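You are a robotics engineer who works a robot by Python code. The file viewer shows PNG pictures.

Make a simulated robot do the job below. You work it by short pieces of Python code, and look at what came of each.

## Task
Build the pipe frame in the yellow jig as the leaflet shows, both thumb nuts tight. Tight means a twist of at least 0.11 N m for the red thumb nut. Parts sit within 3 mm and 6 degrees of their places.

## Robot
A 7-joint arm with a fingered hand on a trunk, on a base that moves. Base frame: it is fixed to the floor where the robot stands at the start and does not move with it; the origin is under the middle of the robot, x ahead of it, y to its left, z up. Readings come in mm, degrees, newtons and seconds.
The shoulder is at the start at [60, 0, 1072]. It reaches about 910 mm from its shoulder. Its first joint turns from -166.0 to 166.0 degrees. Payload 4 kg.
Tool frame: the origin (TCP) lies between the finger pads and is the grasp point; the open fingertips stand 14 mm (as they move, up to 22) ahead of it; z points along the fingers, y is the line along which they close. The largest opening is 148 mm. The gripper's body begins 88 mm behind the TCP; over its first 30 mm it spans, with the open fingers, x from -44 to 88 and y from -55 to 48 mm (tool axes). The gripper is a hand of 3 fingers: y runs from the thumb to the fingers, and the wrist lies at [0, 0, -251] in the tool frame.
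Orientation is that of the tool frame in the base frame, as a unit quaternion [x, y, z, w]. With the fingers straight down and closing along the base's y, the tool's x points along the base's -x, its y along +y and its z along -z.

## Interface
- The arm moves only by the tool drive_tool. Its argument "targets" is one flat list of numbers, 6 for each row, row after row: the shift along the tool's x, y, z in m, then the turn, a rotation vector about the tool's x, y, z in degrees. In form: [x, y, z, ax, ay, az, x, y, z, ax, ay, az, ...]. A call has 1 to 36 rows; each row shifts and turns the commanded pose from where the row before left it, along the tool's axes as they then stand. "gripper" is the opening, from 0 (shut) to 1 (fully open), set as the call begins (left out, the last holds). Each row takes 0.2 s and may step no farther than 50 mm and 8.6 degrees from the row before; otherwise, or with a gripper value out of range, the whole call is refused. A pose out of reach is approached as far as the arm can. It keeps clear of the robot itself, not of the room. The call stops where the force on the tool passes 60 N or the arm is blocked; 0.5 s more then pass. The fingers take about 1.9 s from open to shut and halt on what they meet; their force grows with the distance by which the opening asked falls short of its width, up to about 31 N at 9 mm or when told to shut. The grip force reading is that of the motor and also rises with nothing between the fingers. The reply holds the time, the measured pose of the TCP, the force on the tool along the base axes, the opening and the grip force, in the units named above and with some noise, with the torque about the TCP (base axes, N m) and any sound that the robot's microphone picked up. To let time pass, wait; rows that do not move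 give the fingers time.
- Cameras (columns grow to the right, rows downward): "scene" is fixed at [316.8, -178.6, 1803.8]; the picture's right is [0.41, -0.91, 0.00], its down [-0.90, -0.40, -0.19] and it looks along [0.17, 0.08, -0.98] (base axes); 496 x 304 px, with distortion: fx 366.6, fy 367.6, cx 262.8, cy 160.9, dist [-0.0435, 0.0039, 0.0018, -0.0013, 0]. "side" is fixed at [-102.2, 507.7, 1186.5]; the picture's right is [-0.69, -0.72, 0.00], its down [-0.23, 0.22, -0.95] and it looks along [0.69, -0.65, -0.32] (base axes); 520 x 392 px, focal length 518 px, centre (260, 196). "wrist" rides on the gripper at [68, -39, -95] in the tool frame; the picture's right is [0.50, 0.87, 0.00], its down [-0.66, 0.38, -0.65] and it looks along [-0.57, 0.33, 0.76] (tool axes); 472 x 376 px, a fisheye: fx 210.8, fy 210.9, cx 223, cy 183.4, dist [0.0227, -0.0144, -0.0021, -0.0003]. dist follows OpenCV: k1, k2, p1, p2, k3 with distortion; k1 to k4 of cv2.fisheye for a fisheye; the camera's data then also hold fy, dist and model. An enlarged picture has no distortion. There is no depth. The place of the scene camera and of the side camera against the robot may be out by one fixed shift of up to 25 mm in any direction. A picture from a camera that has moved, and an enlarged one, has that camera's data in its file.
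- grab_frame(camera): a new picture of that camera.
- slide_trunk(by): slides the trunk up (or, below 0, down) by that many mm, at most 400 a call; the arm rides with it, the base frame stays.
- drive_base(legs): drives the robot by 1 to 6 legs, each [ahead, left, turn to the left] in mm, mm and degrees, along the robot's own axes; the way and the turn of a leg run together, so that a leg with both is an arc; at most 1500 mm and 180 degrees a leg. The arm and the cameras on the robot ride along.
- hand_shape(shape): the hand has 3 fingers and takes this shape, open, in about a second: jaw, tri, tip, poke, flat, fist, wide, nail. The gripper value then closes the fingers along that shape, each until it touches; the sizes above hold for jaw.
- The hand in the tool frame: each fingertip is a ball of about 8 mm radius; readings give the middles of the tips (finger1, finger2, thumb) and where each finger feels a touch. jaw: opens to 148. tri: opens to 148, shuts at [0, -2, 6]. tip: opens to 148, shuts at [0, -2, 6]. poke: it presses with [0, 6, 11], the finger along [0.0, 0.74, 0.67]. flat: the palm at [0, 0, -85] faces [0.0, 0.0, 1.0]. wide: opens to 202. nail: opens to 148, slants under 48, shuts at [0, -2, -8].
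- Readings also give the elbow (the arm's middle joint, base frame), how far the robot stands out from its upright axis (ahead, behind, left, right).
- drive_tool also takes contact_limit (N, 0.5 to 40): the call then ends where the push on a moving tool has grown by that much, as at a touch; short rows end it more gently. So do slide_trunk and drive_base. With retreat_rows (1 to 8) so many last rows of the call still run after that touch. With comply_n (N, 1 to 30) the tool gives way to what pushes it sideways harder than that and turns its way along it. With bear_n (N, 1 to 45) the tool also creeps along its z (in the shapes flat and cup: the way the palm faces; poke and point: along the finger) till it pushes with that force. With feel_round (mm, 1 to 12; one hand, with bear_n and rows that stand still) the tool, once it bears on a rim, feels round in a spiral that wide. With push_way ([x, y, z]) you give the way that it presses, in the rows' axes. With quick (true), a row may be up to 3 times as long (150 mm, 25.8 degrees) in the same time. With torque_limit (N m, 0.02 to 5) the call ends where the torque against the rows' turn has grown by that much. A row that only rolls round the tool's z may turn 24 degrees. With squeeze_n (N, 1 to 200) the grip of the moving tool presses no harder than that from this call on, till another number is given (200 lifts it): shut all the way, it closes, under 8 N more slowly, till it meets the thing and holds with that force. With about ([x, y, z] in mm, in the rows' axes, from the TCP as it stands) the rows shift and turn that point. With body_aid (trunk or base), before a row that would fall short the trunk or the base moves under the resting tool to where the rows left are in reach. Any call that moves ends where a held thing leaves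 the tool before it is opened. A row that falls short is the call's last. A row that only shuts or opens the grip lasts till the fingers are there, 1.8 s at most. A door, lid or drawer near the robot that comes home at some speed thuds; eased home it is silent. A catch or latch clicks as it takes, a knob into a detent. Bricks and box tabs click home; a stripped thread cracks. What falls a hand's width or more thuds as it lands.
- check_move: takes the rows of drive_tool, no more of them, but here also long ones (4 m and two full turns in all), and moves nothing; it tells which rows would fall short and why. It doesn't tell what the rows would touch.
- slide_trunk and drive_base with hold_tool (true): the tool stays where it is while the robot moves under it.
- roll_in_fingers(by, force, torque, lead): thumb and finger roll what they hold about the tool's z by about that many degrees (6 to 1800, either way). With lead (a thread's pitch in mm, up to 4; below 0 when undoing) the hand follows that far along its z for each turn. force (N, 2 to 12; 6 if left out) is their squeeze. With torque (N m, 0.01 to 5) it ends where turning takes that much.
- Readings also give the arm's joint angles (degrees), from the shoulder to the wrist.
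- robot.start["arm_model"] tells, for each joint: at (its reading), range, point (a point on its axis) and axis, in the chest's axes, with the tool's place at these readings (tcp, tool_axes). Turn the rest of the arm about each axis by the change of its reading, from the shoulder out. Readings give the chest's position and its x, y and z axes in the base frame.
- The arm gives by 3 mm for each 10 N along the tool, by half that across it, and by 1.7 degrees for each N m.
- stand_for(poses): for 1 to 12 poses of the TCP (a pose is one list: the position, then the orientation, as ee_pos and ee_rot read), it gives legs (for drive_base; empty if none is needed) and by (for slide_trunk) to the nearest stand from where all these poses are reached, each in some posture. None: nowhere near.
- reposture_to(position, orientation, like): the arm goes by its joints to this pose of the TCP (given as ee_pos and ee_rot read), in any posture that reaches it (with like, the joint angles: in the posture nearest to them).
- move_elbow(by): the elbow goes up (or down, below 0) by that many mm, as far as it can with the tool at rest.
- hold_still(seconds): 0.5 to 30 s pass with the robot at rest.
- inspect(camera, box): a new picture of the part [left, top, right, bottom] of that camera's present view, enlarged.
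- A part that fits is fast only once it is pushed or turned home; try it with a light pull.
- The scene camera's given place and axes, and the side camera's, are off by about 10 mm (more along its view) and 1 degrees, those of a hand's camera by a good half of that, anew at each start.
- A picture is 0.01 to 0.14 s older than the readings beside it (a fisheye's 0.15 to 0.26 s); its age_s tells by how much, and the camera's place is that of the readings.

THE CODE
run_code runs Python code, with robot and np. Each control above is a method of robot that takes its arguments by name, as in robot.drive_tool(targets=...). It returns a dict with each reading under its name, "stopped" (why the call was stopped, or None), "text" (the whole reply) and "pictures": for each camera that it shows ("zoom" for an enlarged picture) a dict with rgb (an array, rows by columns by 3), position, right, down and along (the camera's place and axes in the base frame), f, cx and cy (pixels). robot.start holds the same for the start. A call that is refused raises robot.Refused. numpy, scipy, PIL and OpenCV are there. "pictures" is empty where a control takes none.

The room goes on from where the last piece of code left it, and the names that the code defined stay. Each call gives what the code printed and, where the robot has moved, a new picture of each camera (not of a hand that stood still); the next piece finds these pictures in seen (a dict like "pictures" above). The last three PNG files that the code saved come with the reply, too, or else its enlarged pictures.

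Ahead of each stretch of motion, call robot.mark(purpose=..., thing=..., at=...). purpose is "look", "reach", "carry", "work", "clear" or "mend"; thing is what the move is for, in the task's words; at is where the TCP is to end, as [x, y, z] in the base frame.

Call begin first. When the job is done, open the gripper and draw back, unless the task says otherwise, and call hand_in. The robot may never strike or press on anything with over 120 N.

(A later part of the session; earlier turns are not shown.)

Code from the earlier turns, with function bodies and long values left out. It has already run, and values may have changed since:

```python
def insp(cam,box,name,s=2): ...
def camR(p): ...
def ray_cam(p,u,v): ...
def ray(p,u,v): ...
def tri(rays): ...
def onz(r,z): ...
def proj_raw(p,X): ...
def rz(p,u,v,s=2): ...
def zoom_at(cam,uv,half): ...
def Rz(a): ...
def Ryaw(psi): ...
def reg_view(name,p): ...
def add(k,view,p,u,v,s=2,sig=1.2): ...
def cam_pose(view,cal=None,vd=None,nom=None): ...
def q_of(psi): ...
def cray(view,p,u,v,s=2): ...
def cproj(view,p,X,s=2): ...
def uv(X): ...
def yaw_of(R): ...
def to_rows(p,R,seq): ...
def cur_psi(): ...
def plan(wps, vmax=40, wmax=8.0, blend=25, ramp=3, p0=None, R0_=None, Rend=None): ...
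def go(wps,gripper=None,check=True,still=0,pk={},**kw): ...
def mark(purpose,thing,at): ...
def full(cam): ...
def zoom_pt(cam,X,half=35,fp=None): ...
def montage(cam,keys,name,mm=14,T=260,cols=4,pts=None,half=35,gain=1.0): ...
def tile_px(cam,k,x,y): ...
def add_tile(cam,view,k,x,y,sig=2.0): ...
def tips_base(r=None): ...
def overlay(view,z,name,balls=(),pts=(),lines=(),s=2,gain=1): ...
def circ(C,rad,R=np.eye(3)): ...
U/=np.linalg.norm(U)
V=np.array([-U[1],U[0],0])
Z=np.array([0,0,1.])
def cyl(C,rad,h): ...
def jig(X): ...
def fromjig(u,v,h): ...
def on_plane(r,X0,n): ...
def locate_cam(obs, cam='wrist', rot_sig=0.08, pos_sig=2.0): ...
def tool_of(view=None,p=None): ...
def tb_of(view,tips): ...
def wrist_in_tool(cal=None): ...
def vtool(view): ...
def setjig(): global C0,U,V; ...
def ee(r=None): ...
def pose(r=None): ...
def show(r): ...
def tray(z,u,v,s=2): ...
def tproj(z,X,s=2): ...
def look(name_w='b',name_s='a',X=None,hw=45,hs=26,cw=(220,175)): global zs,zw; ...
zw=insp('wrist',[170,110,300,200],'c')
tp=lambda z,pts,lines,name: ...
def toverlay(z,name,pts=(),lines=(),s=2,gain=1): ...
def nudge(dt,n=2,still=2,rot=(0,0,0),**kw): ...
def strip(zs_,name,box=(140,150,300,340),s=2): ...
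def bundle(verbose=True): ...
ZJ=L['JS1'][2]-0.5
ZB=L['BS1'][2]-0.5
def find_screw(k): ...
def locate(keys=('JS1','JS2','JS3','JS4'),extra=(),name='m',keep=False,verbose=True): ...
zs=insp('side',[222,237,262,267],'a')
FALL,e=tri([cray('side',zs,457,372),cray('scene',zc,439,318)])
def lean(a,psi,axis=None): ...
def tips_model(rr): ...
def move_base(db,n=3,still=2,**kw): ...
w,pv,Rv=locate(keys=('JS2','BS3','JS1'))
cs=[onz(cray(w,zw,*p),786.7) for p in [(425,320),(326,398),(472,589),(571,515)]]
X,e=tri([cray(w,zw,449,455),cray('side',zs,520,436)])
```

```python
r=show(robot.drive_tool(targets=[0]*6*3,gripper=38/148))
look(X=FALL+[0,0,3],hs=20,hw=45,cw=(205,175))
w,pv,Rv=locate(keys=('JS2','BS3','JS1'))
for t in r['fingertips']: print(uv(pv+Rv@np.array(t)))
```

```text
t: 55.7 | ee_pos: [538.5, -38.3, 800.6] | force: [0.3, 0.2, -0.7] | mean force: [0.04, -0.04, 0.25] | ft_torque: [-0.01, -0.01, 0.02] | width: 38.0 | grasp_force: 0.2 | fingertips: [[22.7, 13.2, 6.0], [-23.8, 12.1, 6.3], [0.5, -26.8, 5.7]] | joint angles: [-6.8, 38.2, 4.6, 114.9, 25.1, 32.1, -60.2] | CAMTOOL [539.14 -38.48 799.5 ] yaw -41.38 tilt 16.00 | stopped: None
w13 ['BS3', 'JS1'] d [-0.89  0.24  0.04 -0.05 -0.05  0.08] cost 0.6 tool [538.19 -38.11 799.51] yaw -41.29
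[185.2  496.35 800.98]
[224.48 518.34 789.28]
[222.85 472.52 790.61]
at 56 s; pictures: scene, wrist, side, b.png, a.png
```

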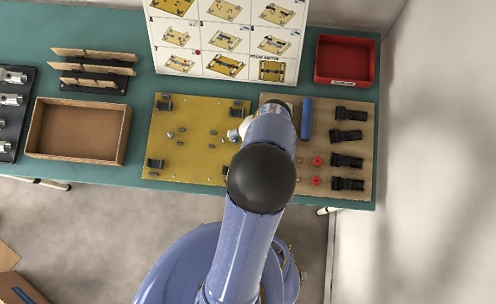

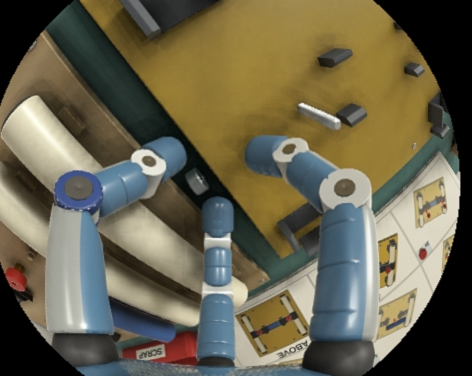

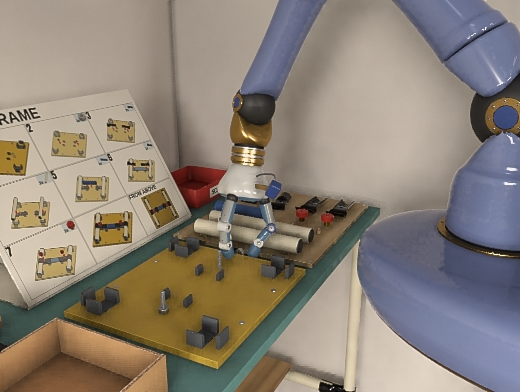

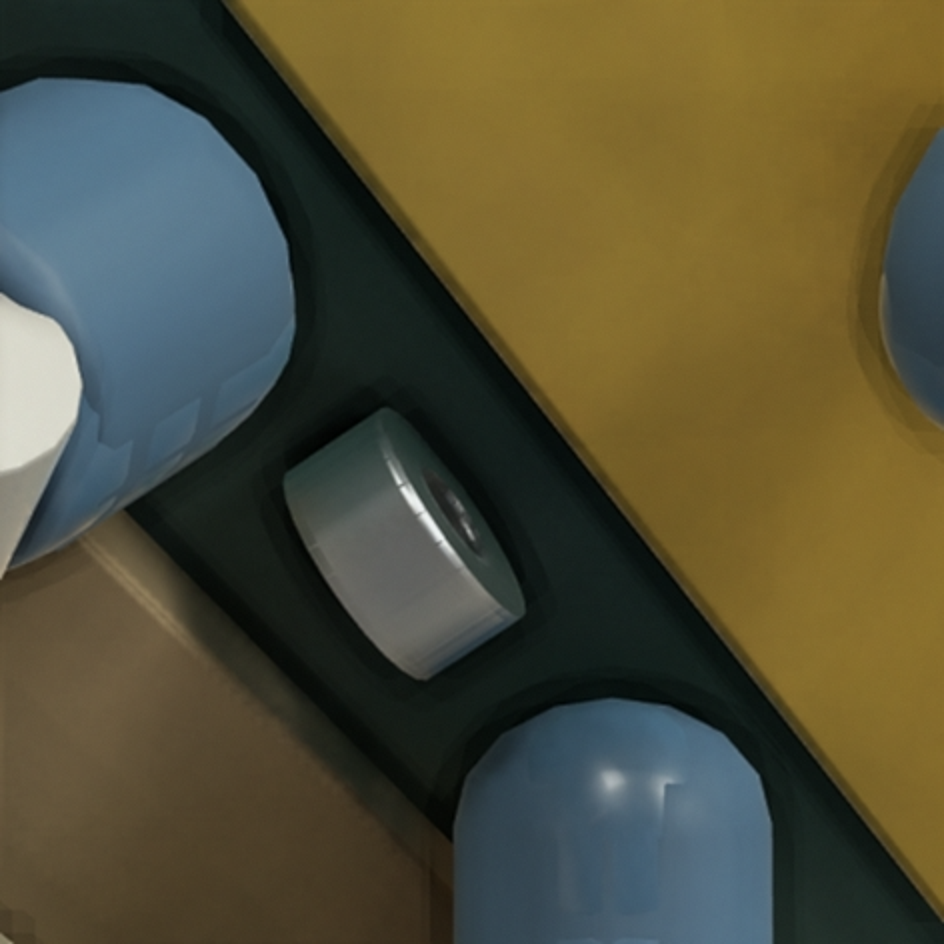

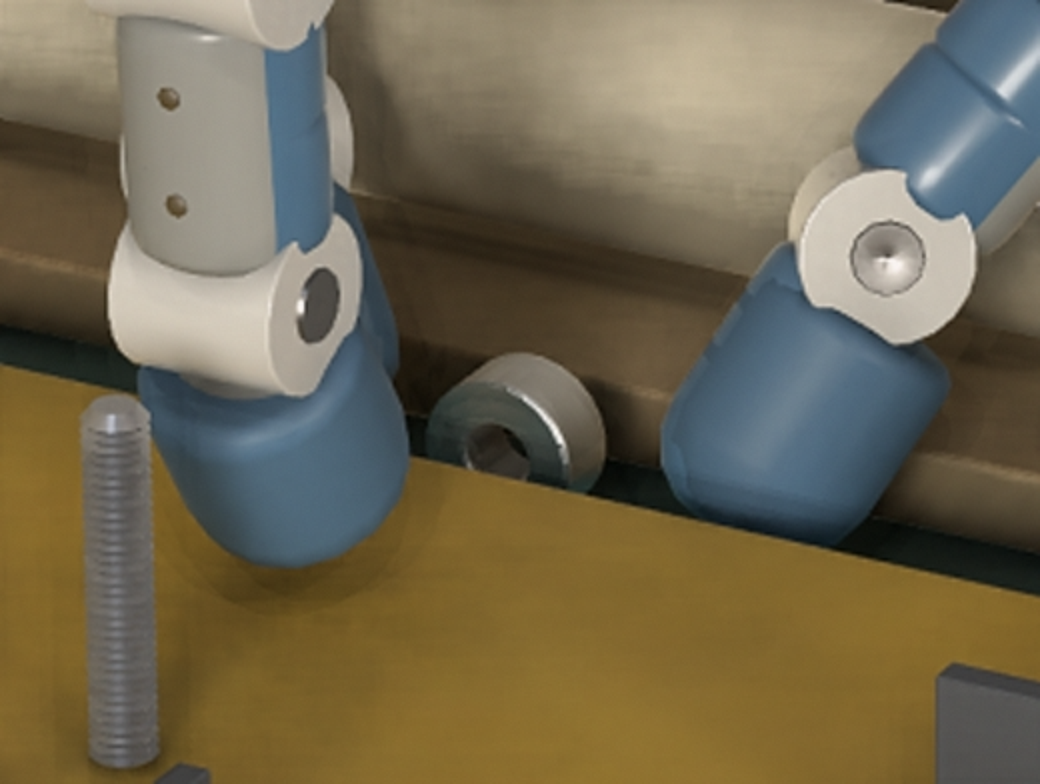

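```python
X,e=tri([cray(w,zw,405,544),cray('side',zs,514,440)]); print(uv(X),e); FALL=X
E=[uv(onz(cray(w,zw,*p),ZJ)) for p in [(225,0),(943,912)]]; print(E); UE=np.mean([e[0] for e in E]); VS=uv(FALL)[1]; ZT=779.4
TH=np.array([0,-27-1.5,5.5])
def ballxh(pv,Rv): b=uv(pv+Rv@TH); return np.array([b[0]-UE,b[1]-VS,b[2]-ZT])
b0=ballxh(pv,Rv); print('ball',b0,'spacer x',uv(FALL)[0]-UE)
def path_xh(b0,pts,step=3.0,still=2,**kw):
    R=pose()[1]; rows=[]; b=np.array(b0,float)
    for q in pts:
        q=np.array(q,float); d=q-b; n=max(1,int(np.ceil(np.linalg.norm(d)/(step))))
        rows+=(list(R.T@(d[0]*U+d[1]*V+d[2]*Z)/1000/n)+[0,0,0])*n; b=q
    return show(robot.drive_tool(targets=[float(x) for x in rows+[0]*6*still],**kw))
r=path_xh(b0,[(15,b0[1]+3,22),(19,-8,26),(21.5,0,24.5)],step=9)
look(X=FALL+[0,0,5],hs=20,hw=45,cw=(180,150))
w,pv,Rv=locate(keys=('JS2','BS3','JS1')); b0=ballxh(pv,Rv); print(b0)
overlay('side',zs,'a',balls=[(pv+Rv@TH,9.3)],pts=[FALL])
overlay(w,zw,'b',balls=[(pv+Rv@TH,9.3)],pts=[FALL],lines=[[UE*U+v*V+ZJ*Z for v in(470,530)]])
```

```text
[222.5  495.66 786.78] [np.float64(0.10483510256109697), np.float64(0.10483510256117655)]
[array([210.39, 462.83, 789.75]), array([210.21, 543.4 , 789.75])]
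ball [ 13.83 -24.37  11.05] spacer x 12.201300273315013
t: 57.2 | ee_pos: [564.2, -38.0, 813.5] | force: [0.5, 0.3, 0.2] | mean force: [0.07, 0.04, -0.29] | ft_torque: [0.04, 0.01, -0.02] | width: 38.2 | grasp_force: 0.1 | fingertips: [[22.7, 13.2, 6.0], [-23.8, 12.1, 6.3], [0.5, -26.8, 5.7]] | joint angles: [-7.5, 39.0, 3.4, 109.3, 23.3, 36.9, -57.9] | CAMTOOL [566.2  -36.53 811.98] yaw -41.40 tilt 16.05 | stopped: None
w14 ['JS1'] d [-2.65  0.48  0.19 -0.07 -0.07  0.06] cost 2.3 tool [563.47 -35.86 812.13] yaw -41.30
[19.96  0.25 23.66]
at 57 s; pictures: scene, wrist, side, a.png, b.png
```

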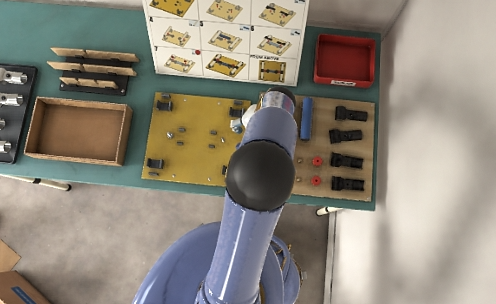

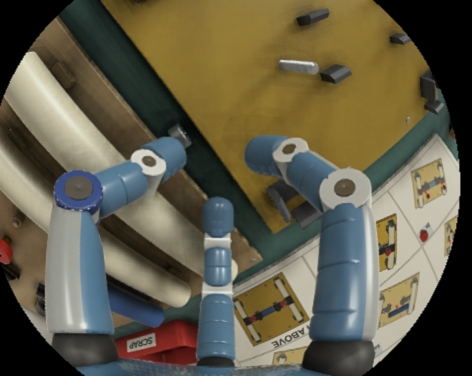

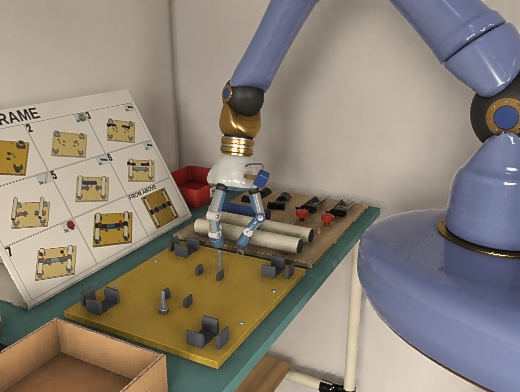

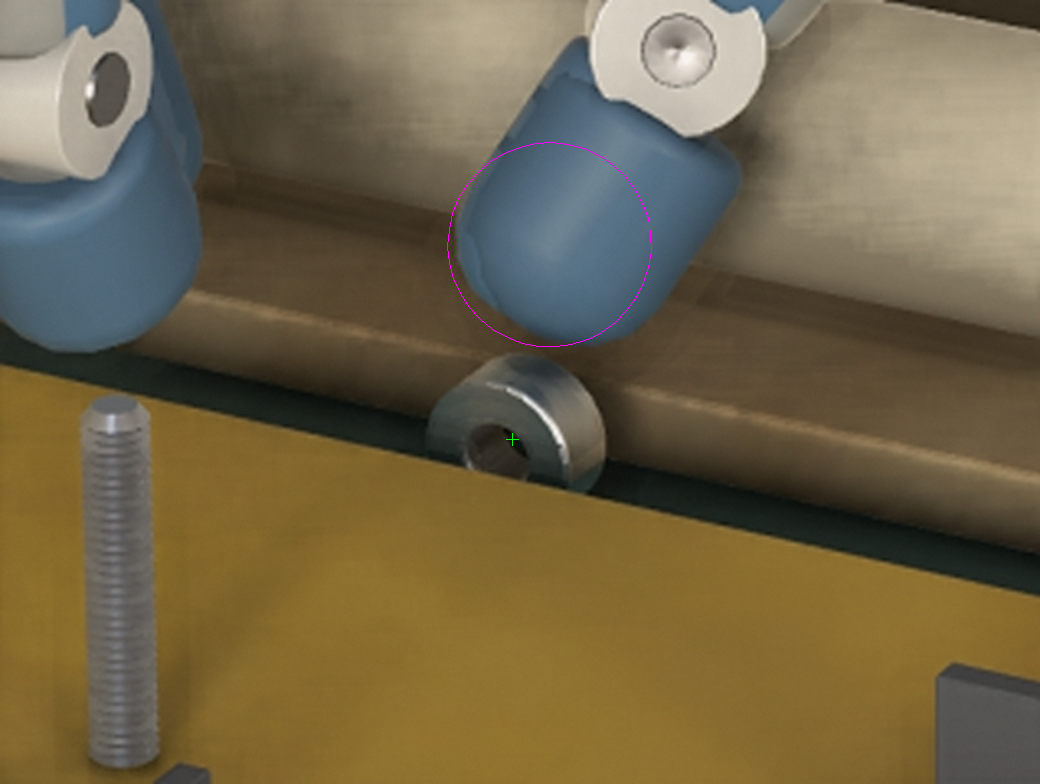

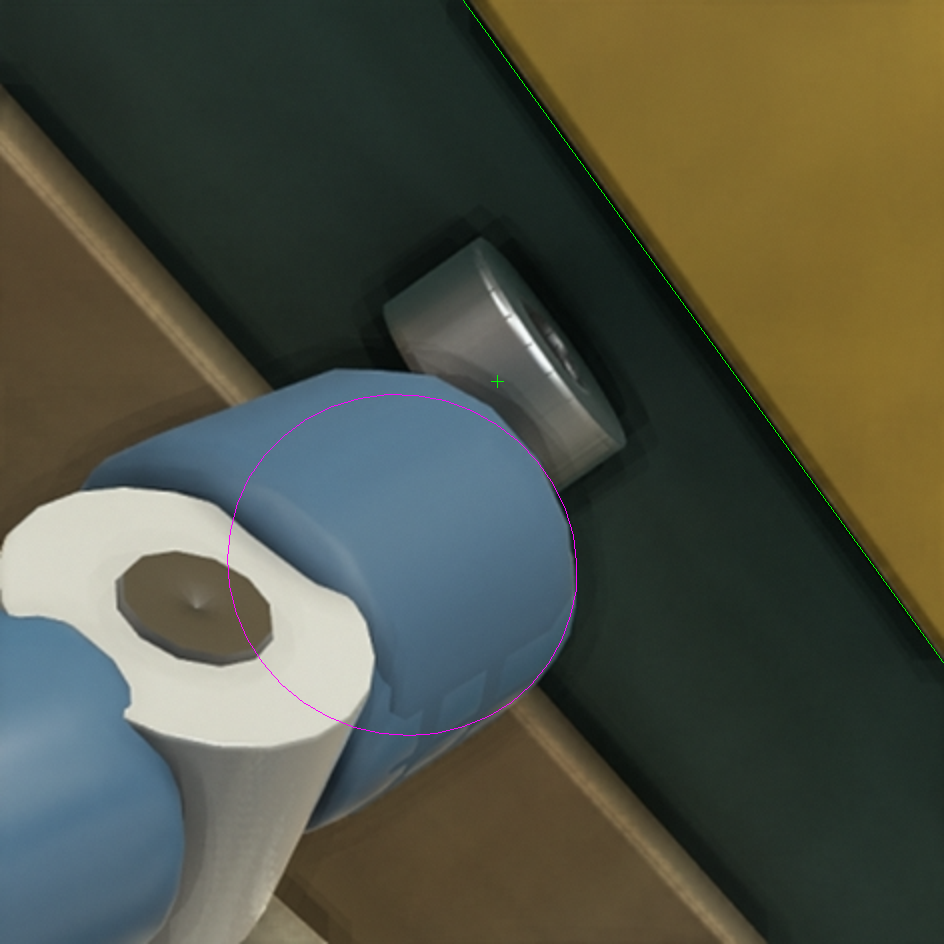

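```python
b0=np.array([20.4,0,23.7])
r=path_xh(b0,[(21.3,0.8,21),(15,0.8,21)],step=2.2,contact_limit=3)
look(X=FALL+[0,0,5],hs=20,hw=45,cw=(180,150))
w,pv,Rv=locate(keys=('JS2','BS3','JS1')); b0=ballxh(pv,Rv); print(b0)
overlay(w,zw,'b',balls=[(pv+Rv@TH,9.3)],pts=[FALL],lines=[[UE*U+v*V+ZJ*Z for v in(470,530)]])
```

```text
t: 58.8 | ee_pos: [565.2, -33.4, 809.7] | force: [0.3, 0.0, 0.0] | mean force: [-0.13, -0.63, -0.21] | ft_torque: [0.01, 0.0, -0.02] | width: 38.2 | grasp_force: 0.1 | fingertips: [[22.7, 13.2, 6.0], [-23.8, 12.1, 6.3], [0.5, -26.8, 5.7]] | joint angles: [-7.9, 39.3, 3.5, 109.2, 23.4, 36.5, -57.6] | CAMTOOL [565.18 -32.67 809.5 ] yaw -41.35 tilt 16.02 | stopped: None
w15 ['JS1'] d [-1.52  0.34  0.04 -0.06 -0.05  0.06] cost 1.1 tool [563.58 -32.19 809.5 ] yaw -41.27
[16.54  1.58 21.  ]
at 59 s; pictures: scene, wrist, side, a.png, b.png
```

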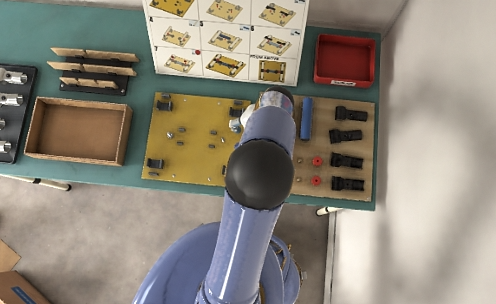

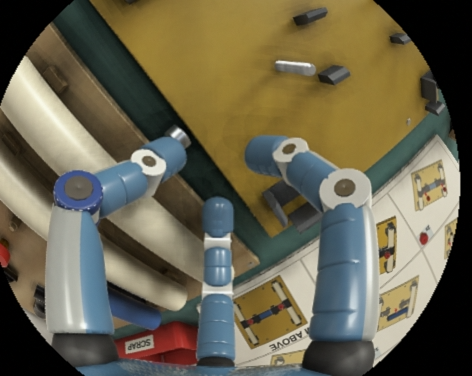

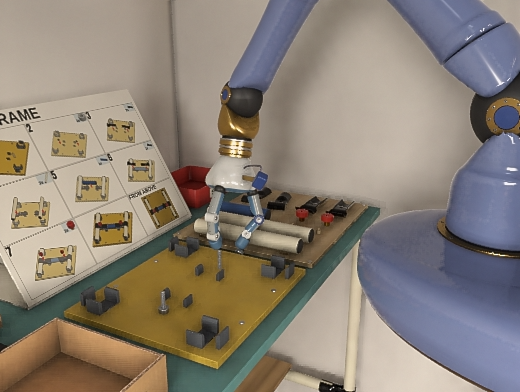

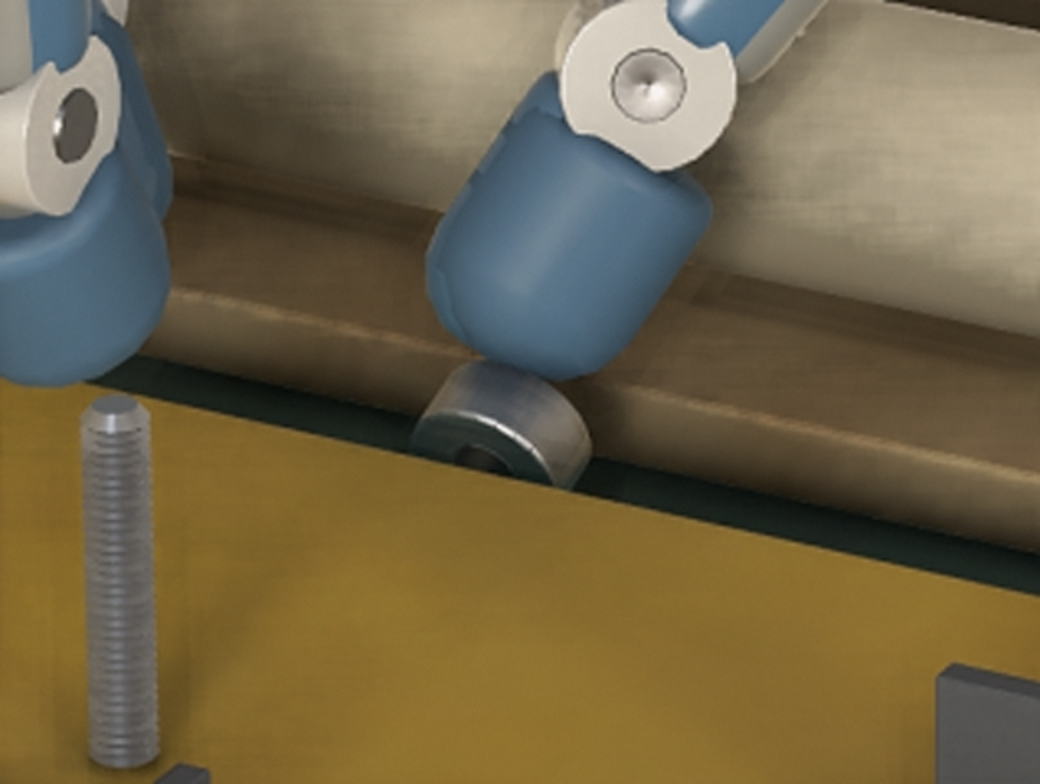

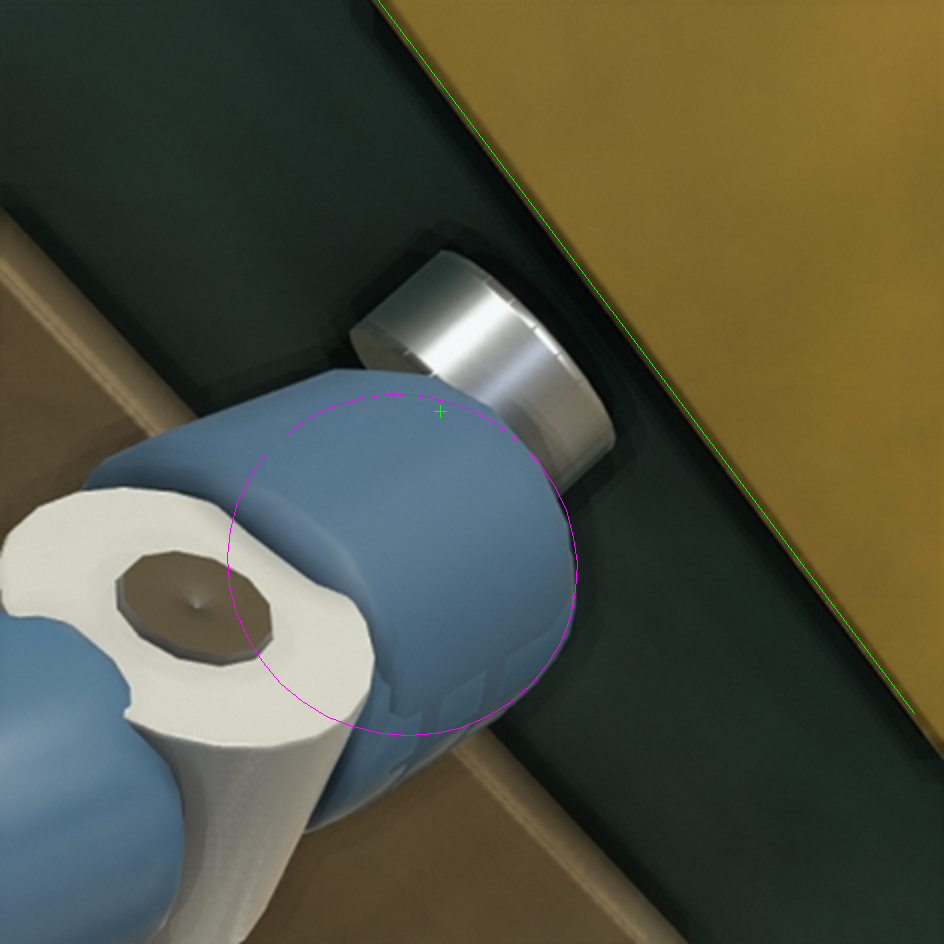

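```python
r=path_xh([16.3,1.5,21],[(15.3,1.2,19),(15.3,1.0,15.2)],step=1.5,contact_limit=2.5)
def lk():
    global w,pv,Rv,b0
    look(X=FALL+[0,0,5],hs=20,hw=45,cw=(180,150))
    w,pv,Rv=locate(keys=('JS2','BS3','JS1')); b0=ballxh(pv,Rv); print(b0)
    overlay(w,zw,'b',balls=[(pv+Rv@TH,9.3)],pts=[FALL],lines=[[UE*U+v*V+ZJ*Z for v in(470,530)]])
lk()
```

```text
t: 60.4 | ee_pos: [562.2, -31.3, 805.2] | force: [0.4, -1.0, 0.2] | mean force: [-0.21, 0.49, 0.39] | ft_torque: [0.02, -0.03, -0.02] | width: 38.2 | grasp_force: 0.1 | fingertips: [[22.7, 13.2, 6.0], [-23.8, 12.1, 6.3], [0.5, -26.8, 5.7]] | touch: [-, -, [3.7, -26.4, 12.9]] | joint angles: [-8.0, 40.0, 3.8, 109.4, 23.6, 35.6, -57.7] | CAMTOOL [563.01 -30.75 803.65] yaw -41.26 tilt 16.07 | stopped: None
w16 ['JS1'] d [-0.56  0.24  0.1  -0.03 -0.03  0.03] cost 0.3 tool [562.42 -30.43 803.72] yaw -41.21
[14.51  1.08 15.19]
at 60 s; pictures: scene, wrist, side, a.png, b.png
```

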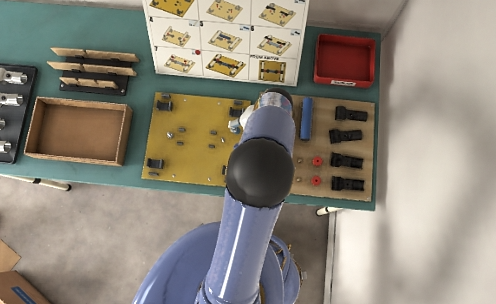

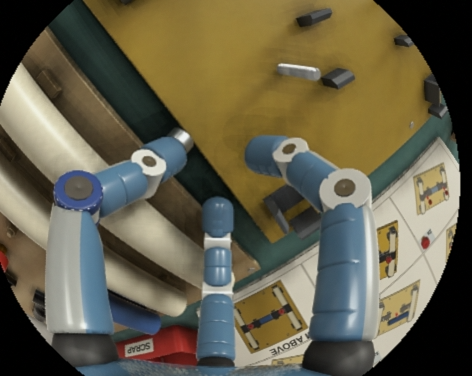

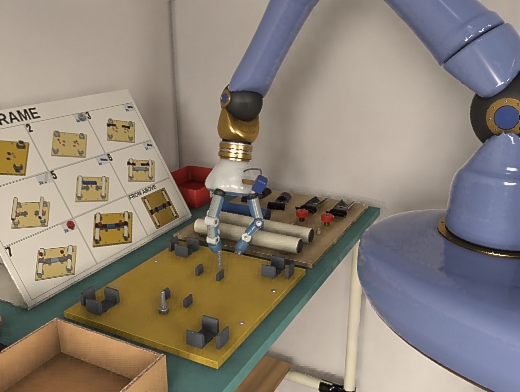

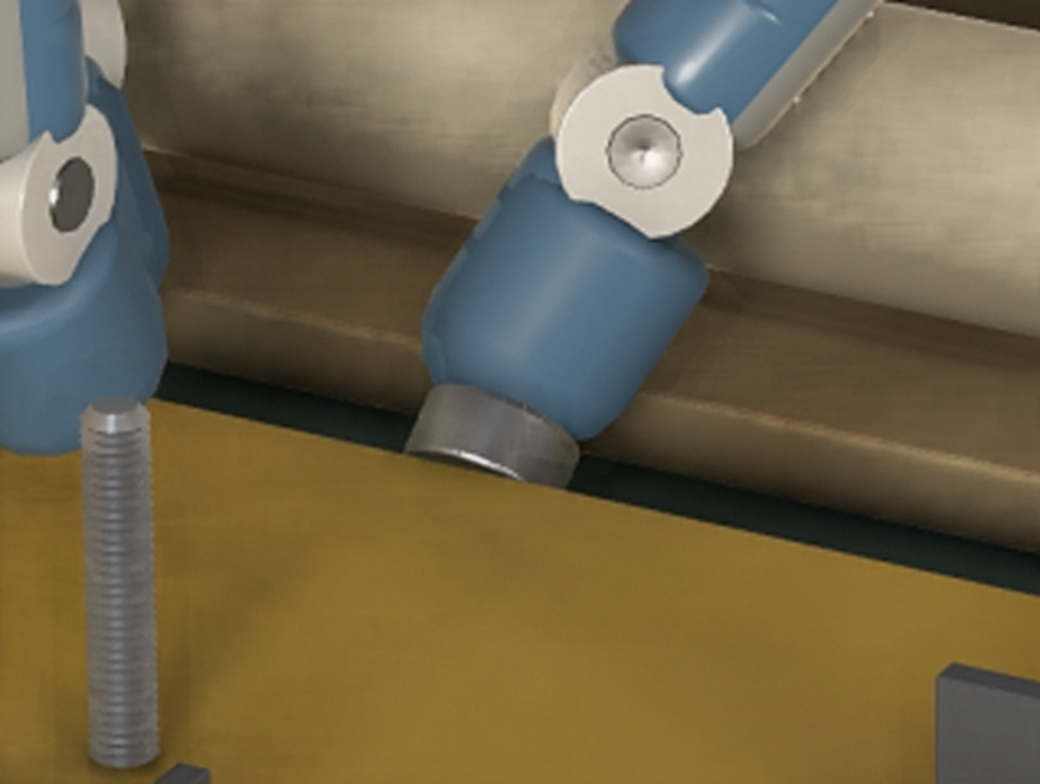

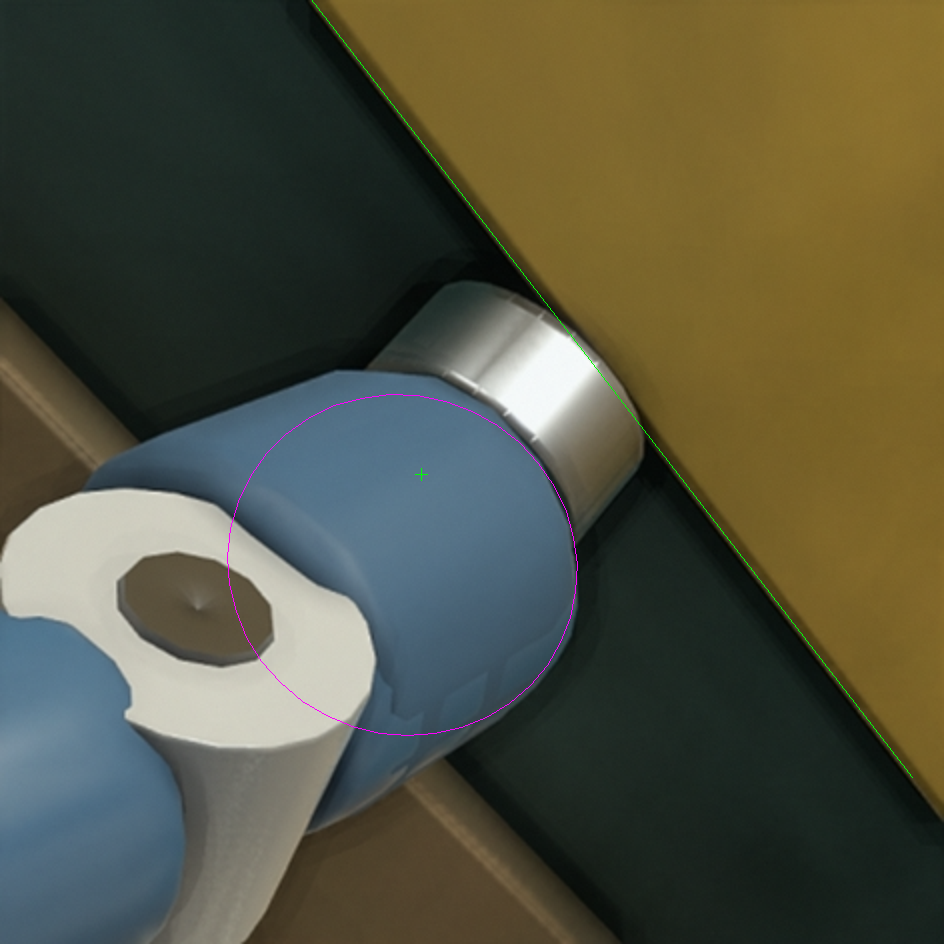

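```python
def arc(a,D=13.0,v=1.0): return (D*np.cos(np.radians(a)),v,10.3+D*np.sin(np.radians(a)))
r=path_xh([14.5,1.0,15.2],[arc(21),arc(30),arc(40)],step=1.2,contact_limit=5)
lk()
```

```text
t: 62.2 | ee_pos: [561.8, -27.6, 809.3] | force: [0.1, -0.4, 0.1] | mean force: [0.12, -0.84, 0.15] | ft_torque: [-0.04, 0.05, 0.02] | width: 38.5 | grasp_force: 0.1 | fingertips: [[22.7, 13.2, 6.0], [-23.8, 12.1, 6.3], [0.5, -26.8, 5.7]] | touch: [-, -, [1.8, -28.2, 12.6]] | joint angles: [-8.5, 39.4, 3.8, 109.5, 23.5, 35.9, -57.0] | CAMTOOL [560.84 -27.21 807.34] yaw -41.34 tilt 16.02 | stopped: None
w17 ['JS1'] d [-0.23  0.32  0.45 -0.01 -0.06 -0.  ] cost 0.3 tool [560.62 -26.77 807.8 ] yaw -41.30
[10.43  0.53 19.34]
at 62 s; pictures: scene, wrist, side, a.png, b.png
```

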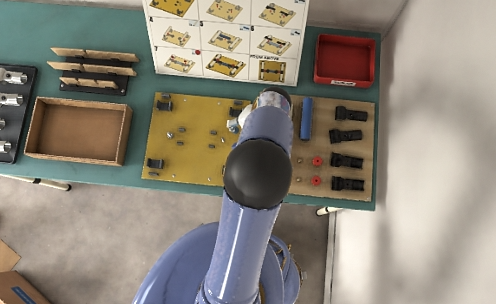

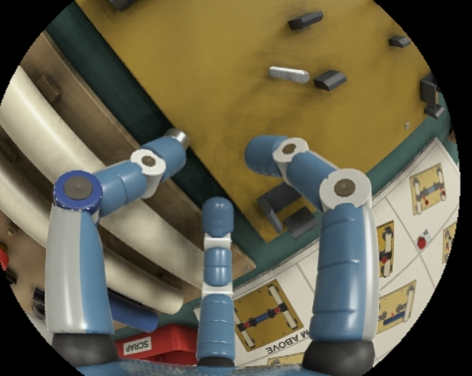

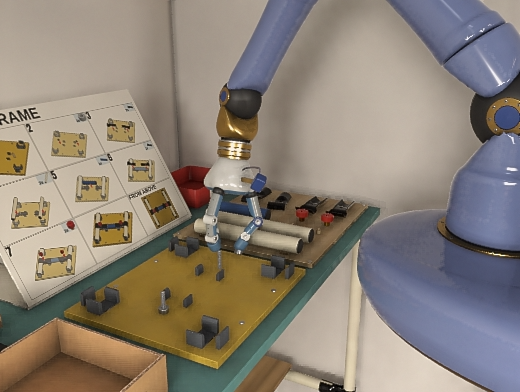

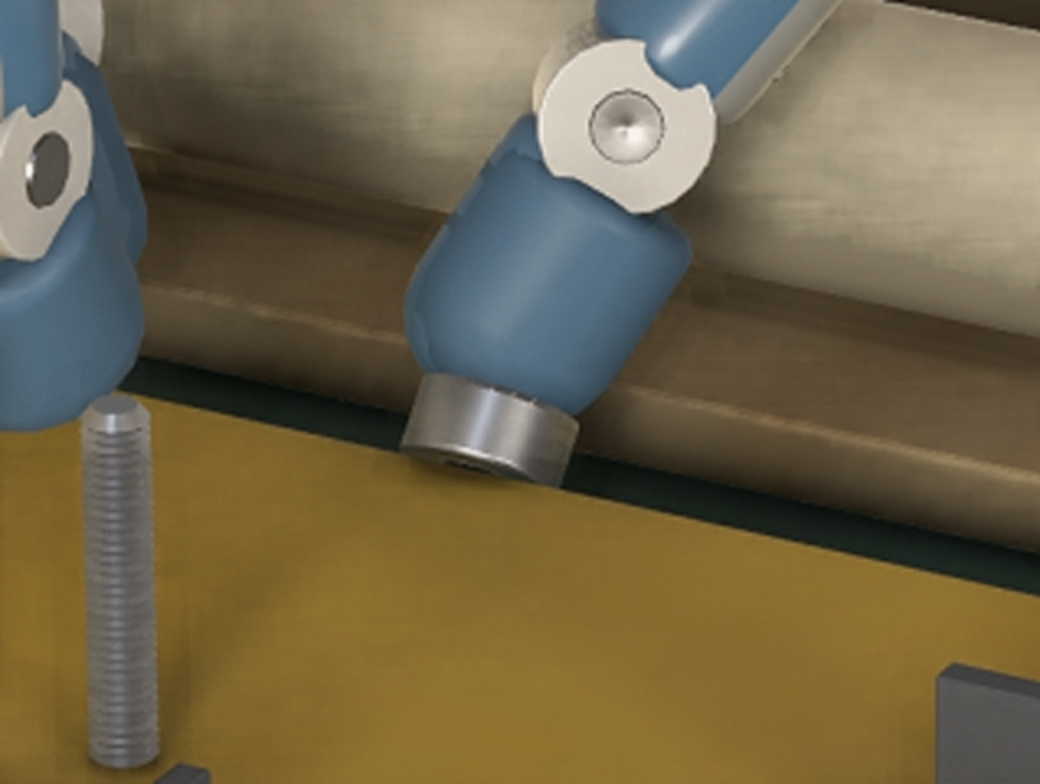

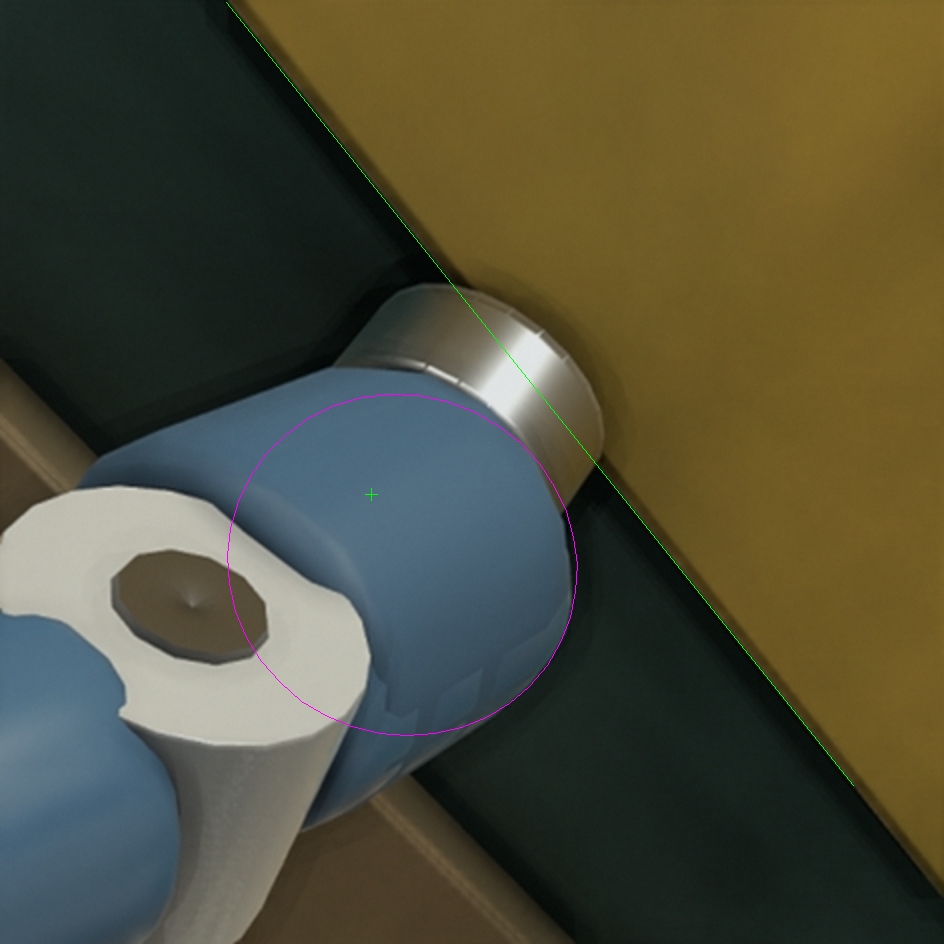

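```python
r=path_xh([10.4,0.7,19.2],[arc(46,12.8,0.7),arc(56,12.8,0.7),arc(66,12.9,0.7)],step=1.2,contact_limit=5)
lk()
```

```text
t: 63.8 | ee_pos: [561.6, -24.6, 811.1] | force: [0.5, -1.7, 1.7] | ft_torque: [-0.05, 0.02, 0.04] | width: 37.8 | grasp_force: 0.0 | fingertips: [[22.7, 13.2, 6.0], [-23.8, 12.1, 6.3], [0.5, -26.8, 5.7]] | touch: [-, -, [1.7, -27.8, 12.5]] | joint angles: [-8.8, 39.2, 3.7, 109.5, 23.4, 36.1, -56.6] | stopped in row 6: the force on the tool changed by as much as was asked; the commanded pose now lies on the row's line, as far along as the tool got | CAMTOOL [560.25 -26.12 808.84] yaw -41.27 tilt 15.92 | stopped: stopped in row 6: the force on the tool changed by as much as was asked; the commanded pose now lies on the row's line, as far along as the tool got
w18 ['JS1'] d [-0.66  0.69  0.82 -0.04 -0.12  0.01] cost 1.1 tool [559.58 -25.19 809.67] yaw -41.19
[ 8.66  0.1  21.22]
at 64 s; pictures: scene, wrist, side, a.png, b.png
```

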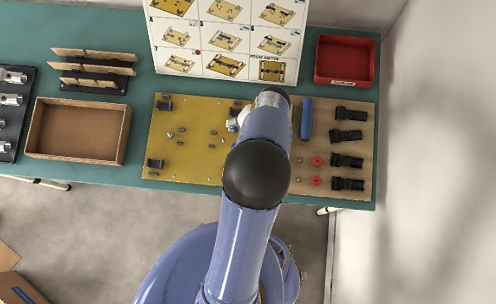

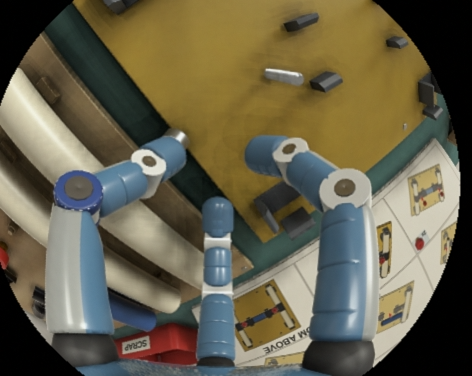

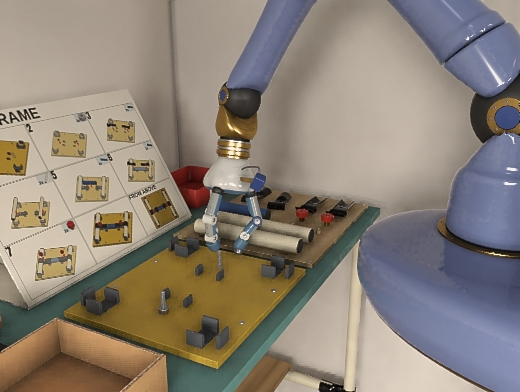

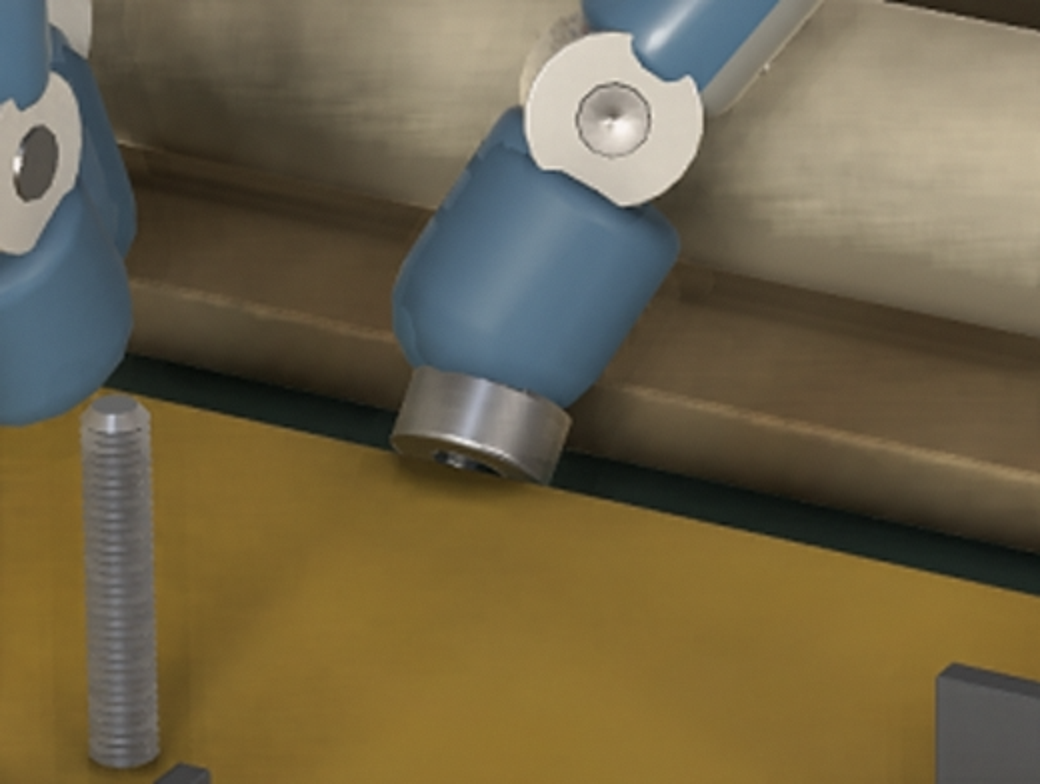

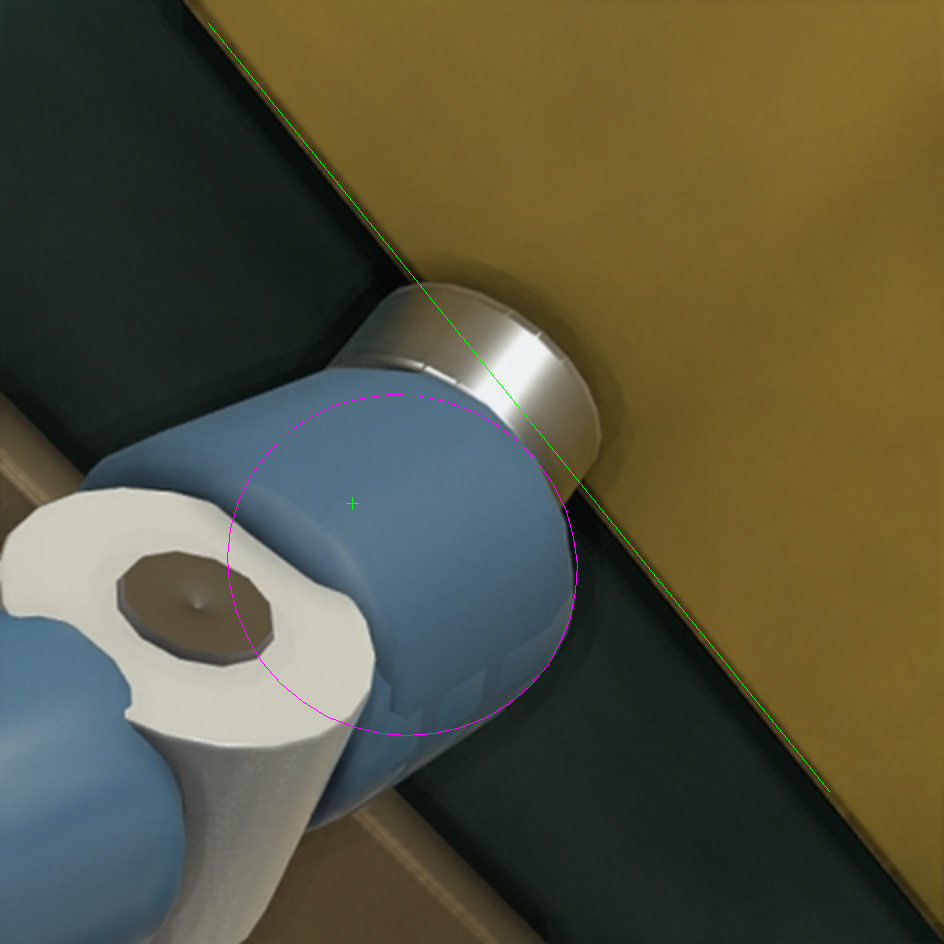

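```python
r=path_xh([8.7,0.4,21.0],[(5.3,0.7,24.0),(2.5,0.7,24.4)],step=1.2,contact_limit=6)
lk()
```

```text
t: 65.8 | ee_pos: [560.1, -19.0, 815.9] | force: [1.2, -0.9, 2.6] | mean force: [0.25, -1.59, 3.14] | ft_torque: [-0.1, 0.05, 0.06] | width: 37.3 | grasp_force: 0.0 | fingertips: [[22.7, 13.2, 6.0], [-23.8, 12.1, 6.3], [-0.3, -26.6, 6.4]] | touch: [-, -, [-5.5, -27.9, 15.4]] | joint angles: [-9.7, 38.6, 3.7, 109.6, 23.3, 36.4, -55.5] | CAMTOOL [559.06 -20.17 813.81] yaw -41.26 tilt 15.92 | stopped: None
w19 ['JS1'] d [-0.74  0.36  0.16 -0.04 -0.05  0.03] cost 0.5 tool [558.28 -19.69 813.95] yaw -41.20
[ 3.04  0.66 25.51]
at 66 s; pictures: scene, wrist, side, a.png, b.png
```

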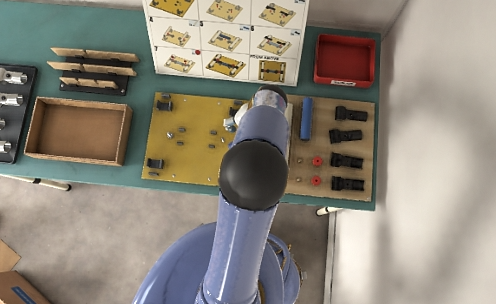

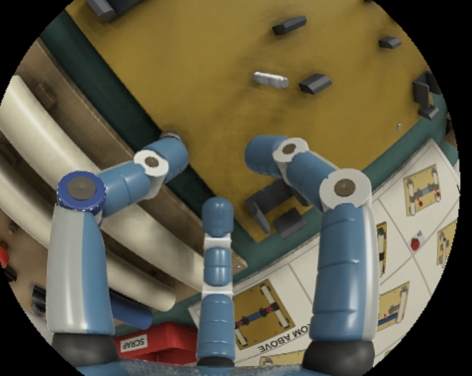

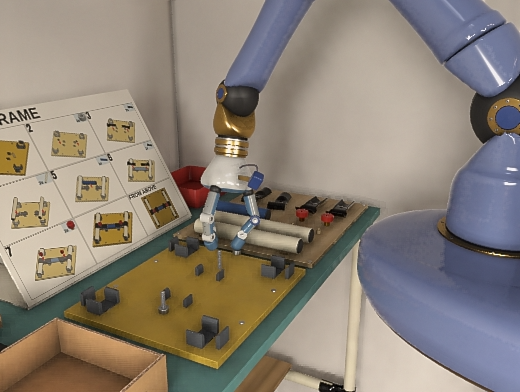

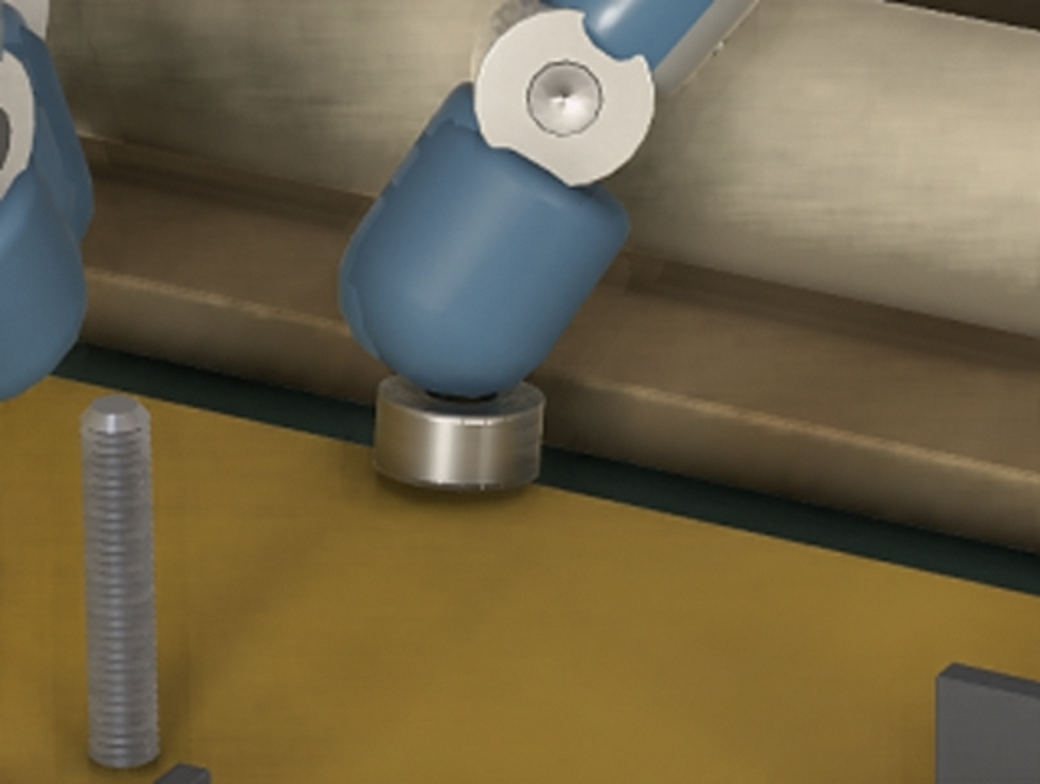

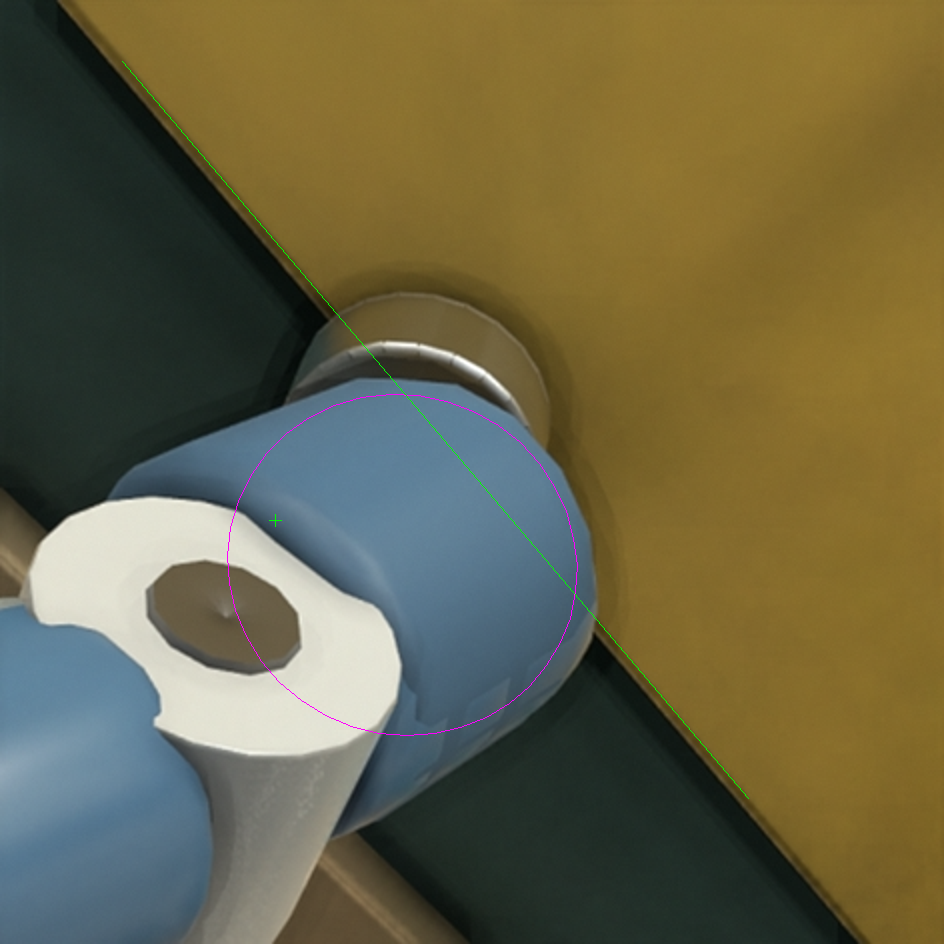

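```python
r=path_xh([3.0,0.7,25.5],[(0,0.7,26.1),(-5,0.7,26.2),(-25,0.7,26.2)],step=2.2,contact_limit=7)
lk()
```

```text
t: 69.4 | ee_pos: [549.4, 7.5, 815.9] | force: [-0.7, -1.0, 4.3] | mean force: [-0.17, -0.62, 4.01] | ft_torque: [-0.09, 0.08, -0.03] | width: 37.9 | grasp_force: 0.1 | fingertips: [[22.7, 13.2, 6.0], [-23.8, 12.1, 6.3], [-0.4, -26.7, 5.9]] | touch: [-, -, [-4.9, -29.0, 15.2]] | joint angles: [-12.9, 38.2, 4.3, 110.3, 23.7, 35.1, -52.2] | CAMTOOL [549.42   7.16 815.59] yaw -41.30 tilt 15.96 | stopped: None
w20 ['JS1'] d [-1.32  0.1  -0.53 -0.07  0.01  0.06] cost 1.0 tool [547.99   7.29 814.98] yaw -41.24
[-25.82  -0.27  26.65]
at 69 s; pictures: scene, wrist, side, a.png, b.png
```

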